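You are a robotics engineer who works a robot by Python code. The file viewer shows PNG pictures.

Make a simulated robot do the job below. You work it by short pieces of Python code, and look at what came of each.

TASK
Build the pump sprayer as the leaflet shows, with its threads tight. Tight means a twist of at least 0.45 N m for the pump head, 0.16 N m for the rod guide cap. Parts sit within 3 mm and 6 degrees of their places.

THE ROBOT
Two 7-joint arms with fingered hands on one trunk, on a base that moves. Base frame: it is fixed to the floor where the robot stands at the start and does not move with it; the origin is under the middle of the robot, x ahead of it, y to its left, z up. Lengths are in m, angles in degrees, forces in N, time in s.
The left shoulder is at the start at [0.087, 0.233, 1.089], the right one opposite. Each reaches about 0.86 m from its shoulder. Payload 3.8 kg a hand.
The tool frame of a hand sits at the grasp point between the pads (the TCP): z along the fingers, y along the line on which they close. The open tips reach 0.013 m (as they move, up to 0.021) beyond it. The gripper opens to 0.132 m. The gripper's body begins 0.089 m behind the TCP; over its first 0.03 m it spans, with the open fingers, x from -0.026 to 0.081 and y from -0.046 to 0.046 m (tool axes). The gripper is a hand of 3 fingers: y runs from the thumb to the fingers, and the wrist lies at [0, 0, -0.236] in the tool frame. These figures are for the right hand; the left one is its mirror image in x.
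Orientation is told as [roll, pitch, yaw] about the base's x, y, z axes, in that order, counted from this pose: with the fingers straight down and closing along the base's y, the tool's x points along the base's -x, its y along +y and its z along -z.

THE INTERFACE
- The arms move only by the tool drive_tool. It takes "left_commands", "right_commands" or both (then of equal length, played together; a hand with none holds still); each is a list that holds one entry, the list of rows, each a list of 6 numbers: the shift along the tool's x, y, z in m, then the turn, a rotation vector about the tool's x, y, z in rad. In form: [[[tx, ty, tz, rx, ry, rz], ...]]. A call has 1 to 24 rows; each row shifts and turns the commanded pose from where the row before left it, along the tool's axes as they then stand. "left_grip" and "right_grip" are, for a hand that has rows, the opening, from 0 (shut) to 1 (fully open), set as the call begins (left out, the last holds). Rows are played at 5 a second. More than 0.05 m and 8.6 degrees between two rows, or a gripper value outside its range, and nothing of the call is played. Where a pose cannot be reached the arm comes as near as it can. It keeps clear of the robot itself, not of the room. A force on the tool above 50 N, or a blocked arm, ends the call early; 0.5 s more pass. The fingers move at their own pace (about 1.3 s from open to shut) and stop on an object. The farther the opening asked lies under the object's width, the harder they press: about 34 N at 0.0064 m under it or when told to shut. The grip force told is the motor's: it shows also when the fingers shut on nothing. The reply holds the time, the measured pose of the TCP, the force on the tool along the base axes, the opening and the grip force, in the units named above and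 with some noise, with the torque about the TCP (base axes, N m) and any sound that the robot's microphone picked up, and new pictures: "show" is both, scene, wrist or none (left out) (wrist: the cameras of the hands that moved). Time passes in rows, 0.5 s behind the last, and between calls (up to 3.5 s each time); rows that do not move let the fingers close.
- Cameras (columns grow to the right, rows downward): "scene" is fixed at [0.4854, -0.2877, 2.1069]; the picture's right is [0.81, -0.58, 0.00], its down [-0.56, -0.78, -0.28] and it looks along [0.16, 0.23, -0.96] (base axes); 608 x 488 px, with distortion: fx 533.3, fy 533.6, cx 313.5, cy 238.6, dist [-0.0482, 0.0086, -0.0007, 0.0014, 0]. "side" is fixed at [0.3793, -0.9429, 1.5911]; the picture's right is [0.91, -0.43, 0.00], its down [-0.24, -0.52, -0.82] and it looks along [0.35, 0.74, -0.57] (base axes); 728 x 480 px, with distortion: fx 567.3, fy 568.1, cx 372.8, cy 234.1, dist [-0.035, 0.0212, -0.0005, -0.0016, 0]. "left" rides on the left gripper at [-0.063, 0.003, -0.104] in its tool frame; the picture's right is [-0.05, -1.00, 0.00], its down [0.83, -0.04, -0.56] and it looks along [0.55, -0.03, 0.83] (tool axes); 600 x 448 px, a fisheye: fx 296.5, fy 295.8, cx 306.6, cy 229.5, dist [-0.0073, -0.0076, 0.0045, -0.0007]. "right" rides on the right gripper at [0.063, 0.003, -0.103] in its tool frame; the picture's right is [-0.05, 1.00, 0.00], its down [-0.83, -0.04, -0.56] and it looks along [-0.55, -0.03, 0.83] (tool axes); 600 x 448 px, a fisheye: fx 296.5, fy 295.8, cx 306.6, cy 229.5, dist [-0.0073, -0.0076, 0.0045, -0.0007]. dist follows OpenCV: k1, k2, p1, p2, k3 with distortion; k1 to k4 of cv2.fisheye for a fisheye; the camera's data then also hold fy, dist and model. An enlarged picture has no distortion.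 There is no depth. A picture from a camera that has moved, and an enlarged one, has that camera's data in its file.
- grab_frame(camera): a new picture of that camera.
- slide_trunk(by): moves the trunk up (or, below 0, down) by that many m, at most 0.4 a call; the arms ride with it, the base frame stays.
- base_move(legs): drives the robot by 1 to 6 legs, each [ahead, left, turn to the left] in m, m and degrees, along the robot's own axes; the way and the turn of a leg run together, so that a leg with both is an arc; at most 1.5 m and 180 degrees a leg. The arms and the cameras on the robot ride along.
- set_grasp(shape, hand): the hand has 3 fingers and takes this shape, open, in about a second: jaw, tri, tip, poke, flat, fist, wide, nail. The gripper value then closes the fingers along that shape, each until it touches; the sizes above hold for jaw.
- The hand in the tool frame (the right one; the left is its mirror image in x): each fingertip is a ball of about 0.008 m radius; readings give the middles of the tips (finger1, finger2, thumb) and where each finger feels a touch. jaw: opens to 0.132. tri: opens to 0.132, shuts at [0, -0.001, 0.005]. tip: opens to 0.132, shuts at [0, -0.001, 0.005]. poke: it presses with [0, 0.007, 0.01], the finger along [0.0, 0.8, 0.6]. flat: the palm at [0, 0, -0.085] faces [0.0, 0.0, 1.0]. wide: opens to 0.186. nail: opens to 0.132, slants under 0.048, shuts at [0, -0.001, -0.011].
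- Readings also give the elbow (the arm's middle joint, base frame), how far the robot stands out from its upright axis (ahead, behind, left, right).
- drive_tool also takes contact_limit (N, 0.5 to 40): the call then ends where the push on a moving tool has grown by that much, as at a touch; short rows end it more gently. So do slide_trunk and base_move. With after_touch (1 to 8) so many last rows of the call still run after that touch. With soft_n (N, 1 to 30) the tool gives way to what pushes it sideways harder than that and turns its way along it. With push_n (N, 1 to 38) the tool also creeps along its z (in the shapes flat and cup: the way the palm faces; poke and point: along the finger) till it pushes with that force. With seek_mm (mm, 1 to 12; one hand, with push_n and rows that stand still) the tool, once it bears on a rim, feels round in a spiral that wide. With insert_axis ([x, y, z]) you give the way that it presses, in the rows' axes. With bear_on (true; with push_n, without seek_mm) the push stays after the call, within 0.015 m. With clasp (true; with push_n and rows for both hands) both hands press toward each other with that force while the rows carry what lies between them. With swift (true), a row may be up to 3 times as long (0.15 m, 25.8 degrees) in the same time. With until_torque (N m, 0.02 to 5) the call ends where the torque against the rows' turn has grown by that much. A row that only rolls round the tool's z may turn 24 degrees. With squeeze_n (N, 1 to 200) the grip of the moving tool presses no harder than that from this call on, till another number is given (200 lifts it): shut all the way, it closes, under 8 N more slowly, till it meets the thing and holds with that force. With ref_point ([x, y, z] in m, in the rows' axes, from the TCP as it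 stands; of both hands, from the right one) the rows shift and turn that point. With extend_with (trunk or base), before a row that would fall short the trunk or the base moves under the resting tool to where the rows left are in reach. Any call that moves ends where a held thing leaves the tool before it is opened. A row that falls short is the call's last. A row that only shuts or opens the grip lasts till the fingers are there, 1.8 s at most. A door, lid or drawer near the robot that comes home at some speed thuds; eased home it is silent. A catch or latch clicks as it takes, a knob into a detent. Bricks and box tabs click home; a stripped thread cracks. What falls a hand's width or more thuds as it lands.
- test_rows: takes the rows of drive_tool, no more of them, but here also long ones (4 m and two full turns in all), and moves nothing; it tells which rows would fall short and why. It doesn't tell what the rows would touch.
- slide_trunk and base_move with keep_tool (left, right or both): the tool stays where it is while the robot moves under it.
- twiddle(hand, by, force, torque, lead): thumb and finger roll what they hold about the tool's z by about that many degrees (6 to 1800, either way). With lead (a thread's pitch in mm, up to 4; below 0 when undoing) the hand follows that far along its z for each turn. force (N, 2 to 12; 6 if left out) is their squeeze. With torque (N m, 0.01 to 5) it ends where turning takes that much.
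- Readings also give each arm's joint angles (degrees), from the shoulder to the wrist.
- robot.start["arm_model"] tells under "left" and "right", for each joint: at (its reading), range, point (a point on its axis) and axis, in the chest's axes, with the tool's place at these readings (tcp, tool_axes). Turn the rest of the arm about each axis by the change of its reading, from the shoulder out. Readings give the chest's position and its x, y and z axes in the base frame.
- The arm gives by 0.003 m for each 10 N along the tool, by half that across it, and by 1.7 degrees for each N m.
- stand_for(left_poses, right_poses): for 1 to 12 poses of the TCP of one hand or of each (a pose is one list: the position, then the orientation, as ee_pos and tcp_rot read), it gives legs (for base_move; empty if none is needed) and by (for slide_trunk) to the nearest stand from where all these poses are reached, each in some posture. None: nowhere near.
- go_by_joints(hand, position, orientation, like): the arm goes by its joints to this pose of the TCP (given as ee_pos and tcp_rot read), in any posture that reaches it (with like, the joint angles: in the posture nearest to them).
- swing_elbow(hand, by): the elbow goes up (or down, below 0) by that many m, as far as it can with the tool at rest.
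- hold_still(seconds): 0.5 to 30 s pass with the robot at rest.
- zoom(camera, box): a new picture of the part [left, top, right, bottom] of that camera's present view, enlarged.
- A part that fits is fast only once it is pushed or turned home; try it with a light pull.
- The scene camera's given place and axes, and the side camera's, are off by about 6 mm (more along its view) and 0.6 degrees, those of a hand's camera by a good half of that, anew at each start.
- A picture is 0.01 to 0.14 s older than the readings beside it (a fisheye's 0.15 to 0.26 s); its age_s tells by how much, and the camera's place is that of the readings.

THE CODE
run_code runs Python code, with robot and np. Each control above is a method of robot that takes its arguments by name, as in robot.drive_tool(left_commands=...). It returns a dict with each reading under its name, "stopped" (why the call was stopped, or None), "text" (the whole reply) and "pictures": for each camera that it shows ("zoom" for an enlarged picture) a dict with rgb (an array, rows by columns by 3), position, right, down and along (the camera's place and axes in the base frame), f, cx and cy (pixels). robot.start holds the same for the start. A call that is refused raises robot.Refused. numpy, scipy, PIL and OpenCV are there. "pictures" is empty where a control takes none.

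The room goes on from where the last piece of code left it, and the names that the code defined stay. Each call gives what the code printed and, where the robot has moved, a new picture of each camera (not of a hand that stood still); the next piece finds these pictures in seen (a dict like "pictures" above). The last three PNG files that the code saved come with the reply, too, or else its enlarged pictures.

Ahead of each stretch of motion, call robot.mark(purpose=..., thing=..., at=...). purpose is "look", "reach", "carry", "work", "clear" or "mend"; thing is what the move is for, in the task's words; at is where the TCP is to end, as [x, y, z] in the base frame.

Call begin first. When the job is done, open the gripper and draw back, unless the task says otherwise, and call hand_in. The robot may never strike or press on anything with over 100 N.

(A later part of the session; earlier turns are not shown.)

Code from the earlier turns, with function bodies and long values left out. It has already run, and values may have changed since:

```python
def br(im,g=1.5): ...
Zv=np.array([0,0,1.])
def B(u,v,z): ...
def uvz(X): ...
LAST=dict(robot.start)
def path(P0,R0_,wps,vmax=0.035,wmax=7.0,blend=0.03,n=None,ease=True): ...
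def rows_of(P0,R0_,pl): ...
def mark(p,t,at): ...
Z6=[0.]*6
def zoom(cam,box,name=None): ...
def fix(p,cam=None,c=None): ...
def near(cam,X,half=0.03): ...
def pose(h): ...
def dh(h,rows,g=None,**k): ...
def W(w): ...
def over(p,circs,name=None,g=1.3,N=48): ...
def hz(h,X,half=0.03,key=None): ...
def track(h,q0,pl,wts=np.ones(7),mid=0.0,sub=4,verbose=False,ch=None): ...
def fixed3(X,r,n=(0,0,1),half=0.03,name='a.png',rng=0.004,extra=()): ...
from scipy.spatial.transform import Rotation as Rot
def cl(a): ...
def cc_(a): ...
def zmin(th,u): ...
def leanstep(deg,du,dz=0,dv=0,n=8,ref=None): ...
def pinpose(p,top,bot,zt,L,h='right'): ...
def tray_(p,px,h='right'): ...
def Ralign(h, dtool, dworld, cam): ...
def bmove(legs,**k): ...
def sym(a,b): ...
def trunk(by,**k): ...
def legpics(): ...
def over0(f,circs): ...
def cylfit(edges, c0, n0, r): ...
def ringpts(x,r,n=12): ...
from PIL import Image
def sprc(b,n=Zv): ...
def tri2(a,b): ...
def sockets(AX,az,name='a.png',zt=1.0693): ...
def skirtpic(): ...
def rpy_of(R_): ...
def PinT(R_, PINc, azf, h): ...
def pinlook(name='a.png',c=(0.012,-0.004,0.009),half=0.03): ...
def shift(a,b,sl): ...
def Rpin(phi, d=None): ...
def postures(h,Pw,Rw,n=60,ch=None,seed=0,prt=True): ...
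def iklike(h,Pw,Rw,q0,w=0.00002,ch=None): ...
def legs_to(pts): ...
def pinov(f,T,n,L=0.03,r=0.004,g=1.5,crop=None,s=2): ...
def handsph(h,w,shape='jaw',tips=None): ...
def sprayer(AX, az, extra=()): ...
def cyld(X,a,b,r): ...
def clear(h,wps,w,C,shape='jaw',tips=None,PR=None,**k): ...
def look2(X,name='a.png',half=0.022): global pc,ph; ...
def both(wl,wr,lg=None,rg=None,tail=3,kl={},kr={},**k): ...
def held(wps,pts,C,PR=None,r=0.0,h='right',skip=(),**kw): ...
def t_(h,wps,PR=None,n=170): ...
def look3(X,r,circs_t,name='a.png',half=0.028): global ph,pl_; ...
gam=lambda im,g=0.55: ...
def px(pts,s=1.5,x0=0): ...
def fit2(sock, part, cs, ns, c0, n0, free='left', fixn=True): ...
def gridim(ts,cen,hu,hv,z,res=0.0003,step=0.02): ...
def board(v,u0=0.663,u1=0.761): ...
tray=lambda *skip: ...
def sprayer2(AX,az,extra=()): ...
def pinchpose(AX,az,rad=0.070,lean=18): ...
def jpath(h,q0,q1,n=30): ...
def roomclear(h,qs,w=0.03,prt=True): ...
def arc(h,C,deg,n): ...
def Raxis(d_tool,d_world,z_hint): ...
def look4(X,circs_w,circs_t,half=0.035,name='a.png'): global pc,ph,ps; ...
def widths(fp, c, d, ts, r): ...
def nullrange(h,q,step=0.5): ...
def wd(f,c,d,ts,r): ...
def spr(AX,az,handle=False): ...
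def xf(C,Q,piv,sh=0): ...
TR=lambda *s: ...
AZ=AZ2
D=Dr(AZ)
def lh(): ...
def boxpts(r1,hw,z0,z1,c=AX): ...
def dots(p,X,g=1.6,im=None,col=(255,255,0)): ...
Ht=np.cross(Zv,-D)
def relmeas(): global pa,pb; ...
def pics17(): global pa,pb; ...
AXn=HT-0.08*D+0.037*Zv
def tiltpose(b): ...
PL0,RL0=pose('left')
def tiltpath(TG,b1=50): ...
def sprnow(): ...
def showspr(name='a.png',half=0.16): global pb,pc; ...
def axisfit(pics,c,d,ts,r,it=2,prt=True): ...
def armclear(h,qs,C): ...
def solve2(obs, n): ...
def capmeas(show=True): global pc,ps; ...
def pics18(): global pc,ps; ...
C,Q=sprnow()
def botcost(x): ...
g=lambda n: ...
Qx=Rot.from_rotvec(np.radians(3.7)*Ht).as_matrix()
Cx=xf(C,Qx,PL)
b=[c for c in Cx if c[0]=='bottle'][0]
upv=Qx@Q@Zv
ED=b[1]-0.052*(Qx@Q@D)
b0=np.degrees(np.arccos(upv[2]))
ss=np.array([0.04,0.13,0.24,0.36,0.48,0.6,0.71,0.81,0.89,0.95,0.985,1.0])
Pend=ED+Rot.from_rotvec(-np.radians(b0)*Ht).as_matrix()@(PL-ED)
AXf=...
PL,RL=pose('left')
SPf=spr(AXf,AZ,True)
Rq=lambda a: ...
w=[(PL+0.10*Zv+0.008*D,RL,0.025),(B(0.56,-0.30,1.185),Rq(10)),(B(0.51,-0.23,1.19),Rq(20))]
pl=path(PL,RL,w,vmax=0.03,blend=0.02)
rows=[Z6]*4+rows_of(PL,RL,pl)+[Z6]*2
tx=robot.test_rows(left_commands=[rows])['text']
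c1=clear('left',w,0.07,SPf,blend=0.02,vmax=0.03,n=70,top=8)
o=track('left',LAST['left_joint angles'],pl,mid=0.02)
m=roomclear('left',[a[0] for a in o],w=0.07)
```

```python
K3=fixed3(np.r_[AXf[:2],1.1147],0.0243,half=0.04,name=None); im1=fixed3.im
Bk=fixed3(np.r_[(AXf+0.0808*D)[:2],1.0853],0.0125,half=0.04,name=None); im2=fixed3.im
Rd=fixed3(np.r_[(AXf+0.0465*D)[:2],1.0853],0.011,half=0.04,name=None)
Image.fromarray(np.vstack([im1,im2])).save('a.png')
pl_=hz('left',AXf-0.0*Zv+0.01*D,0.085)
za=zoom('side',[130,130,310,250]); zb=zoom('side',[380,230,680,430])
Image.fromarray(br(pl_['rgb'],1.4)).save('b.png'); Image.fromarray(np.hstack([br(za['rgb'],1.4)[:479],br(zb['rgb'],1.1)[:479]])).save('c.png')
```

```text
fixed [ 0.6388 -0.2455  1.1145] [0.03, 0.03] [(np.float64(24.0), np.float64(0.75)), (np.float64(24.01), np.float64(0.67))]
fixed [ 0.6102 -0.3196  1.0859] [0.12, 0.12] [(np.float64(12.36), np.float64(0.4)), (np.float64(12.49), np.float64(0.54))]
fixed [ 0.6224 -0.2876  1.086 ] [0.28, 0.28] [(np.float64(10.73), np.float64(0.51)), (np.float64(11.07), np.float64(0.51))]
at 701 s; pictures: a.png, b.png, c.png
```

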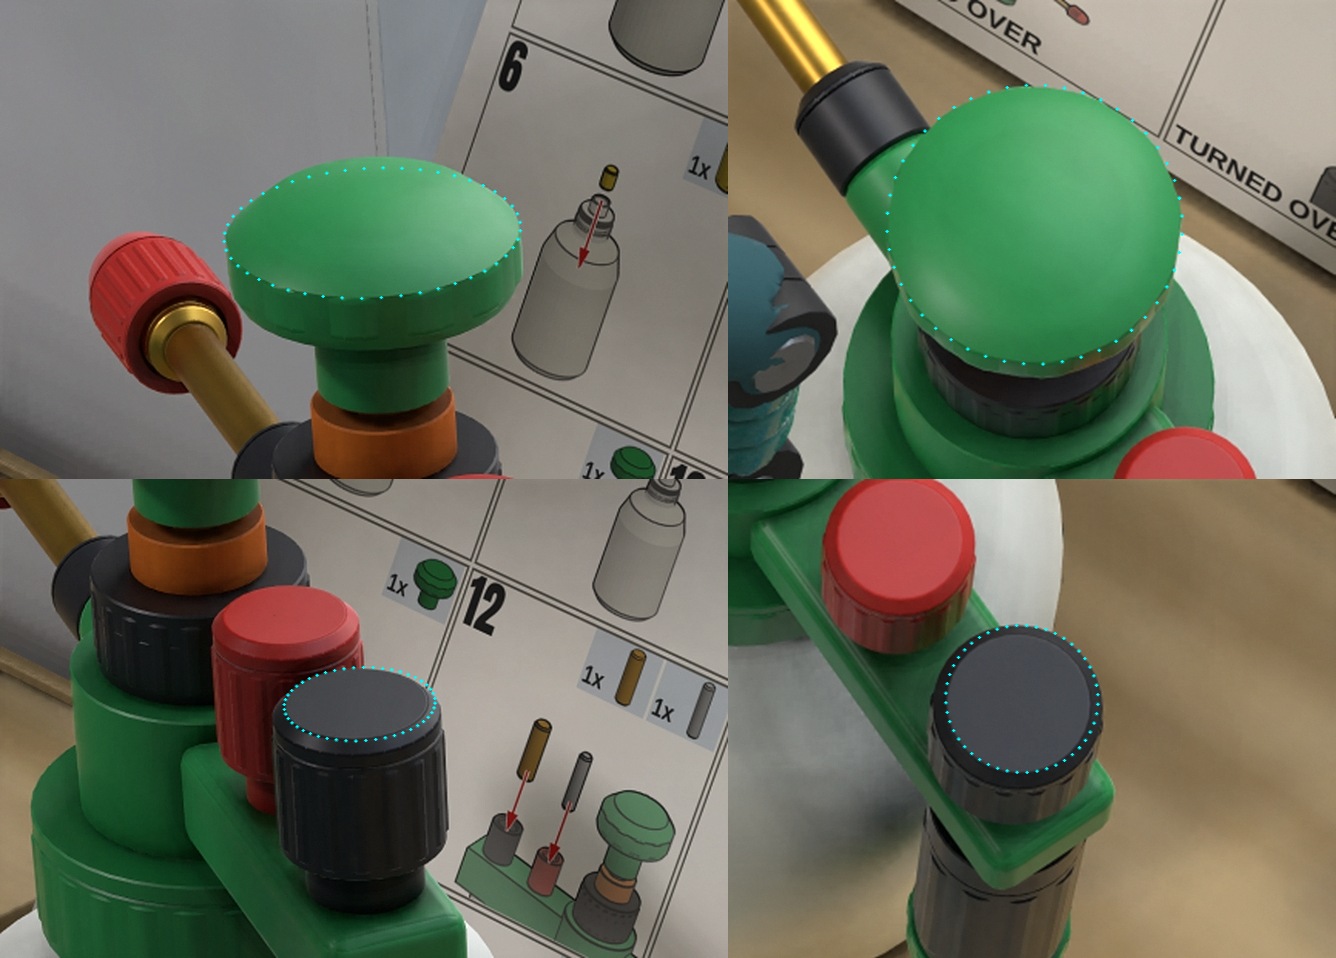

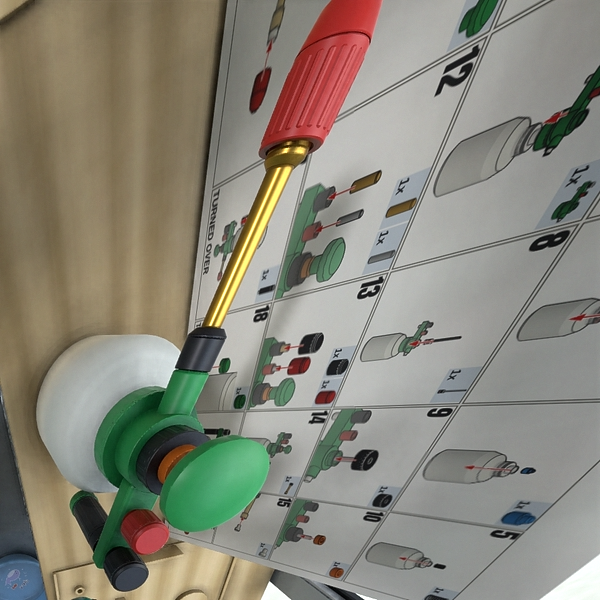

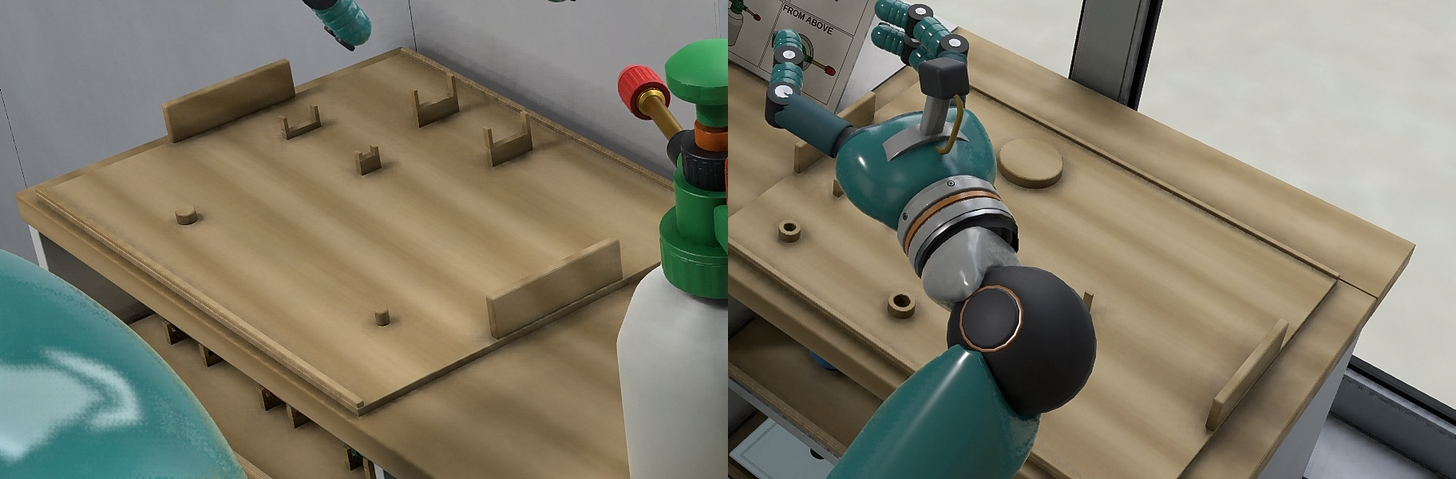

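Request:
hand_in()

```text
Handed in.
```

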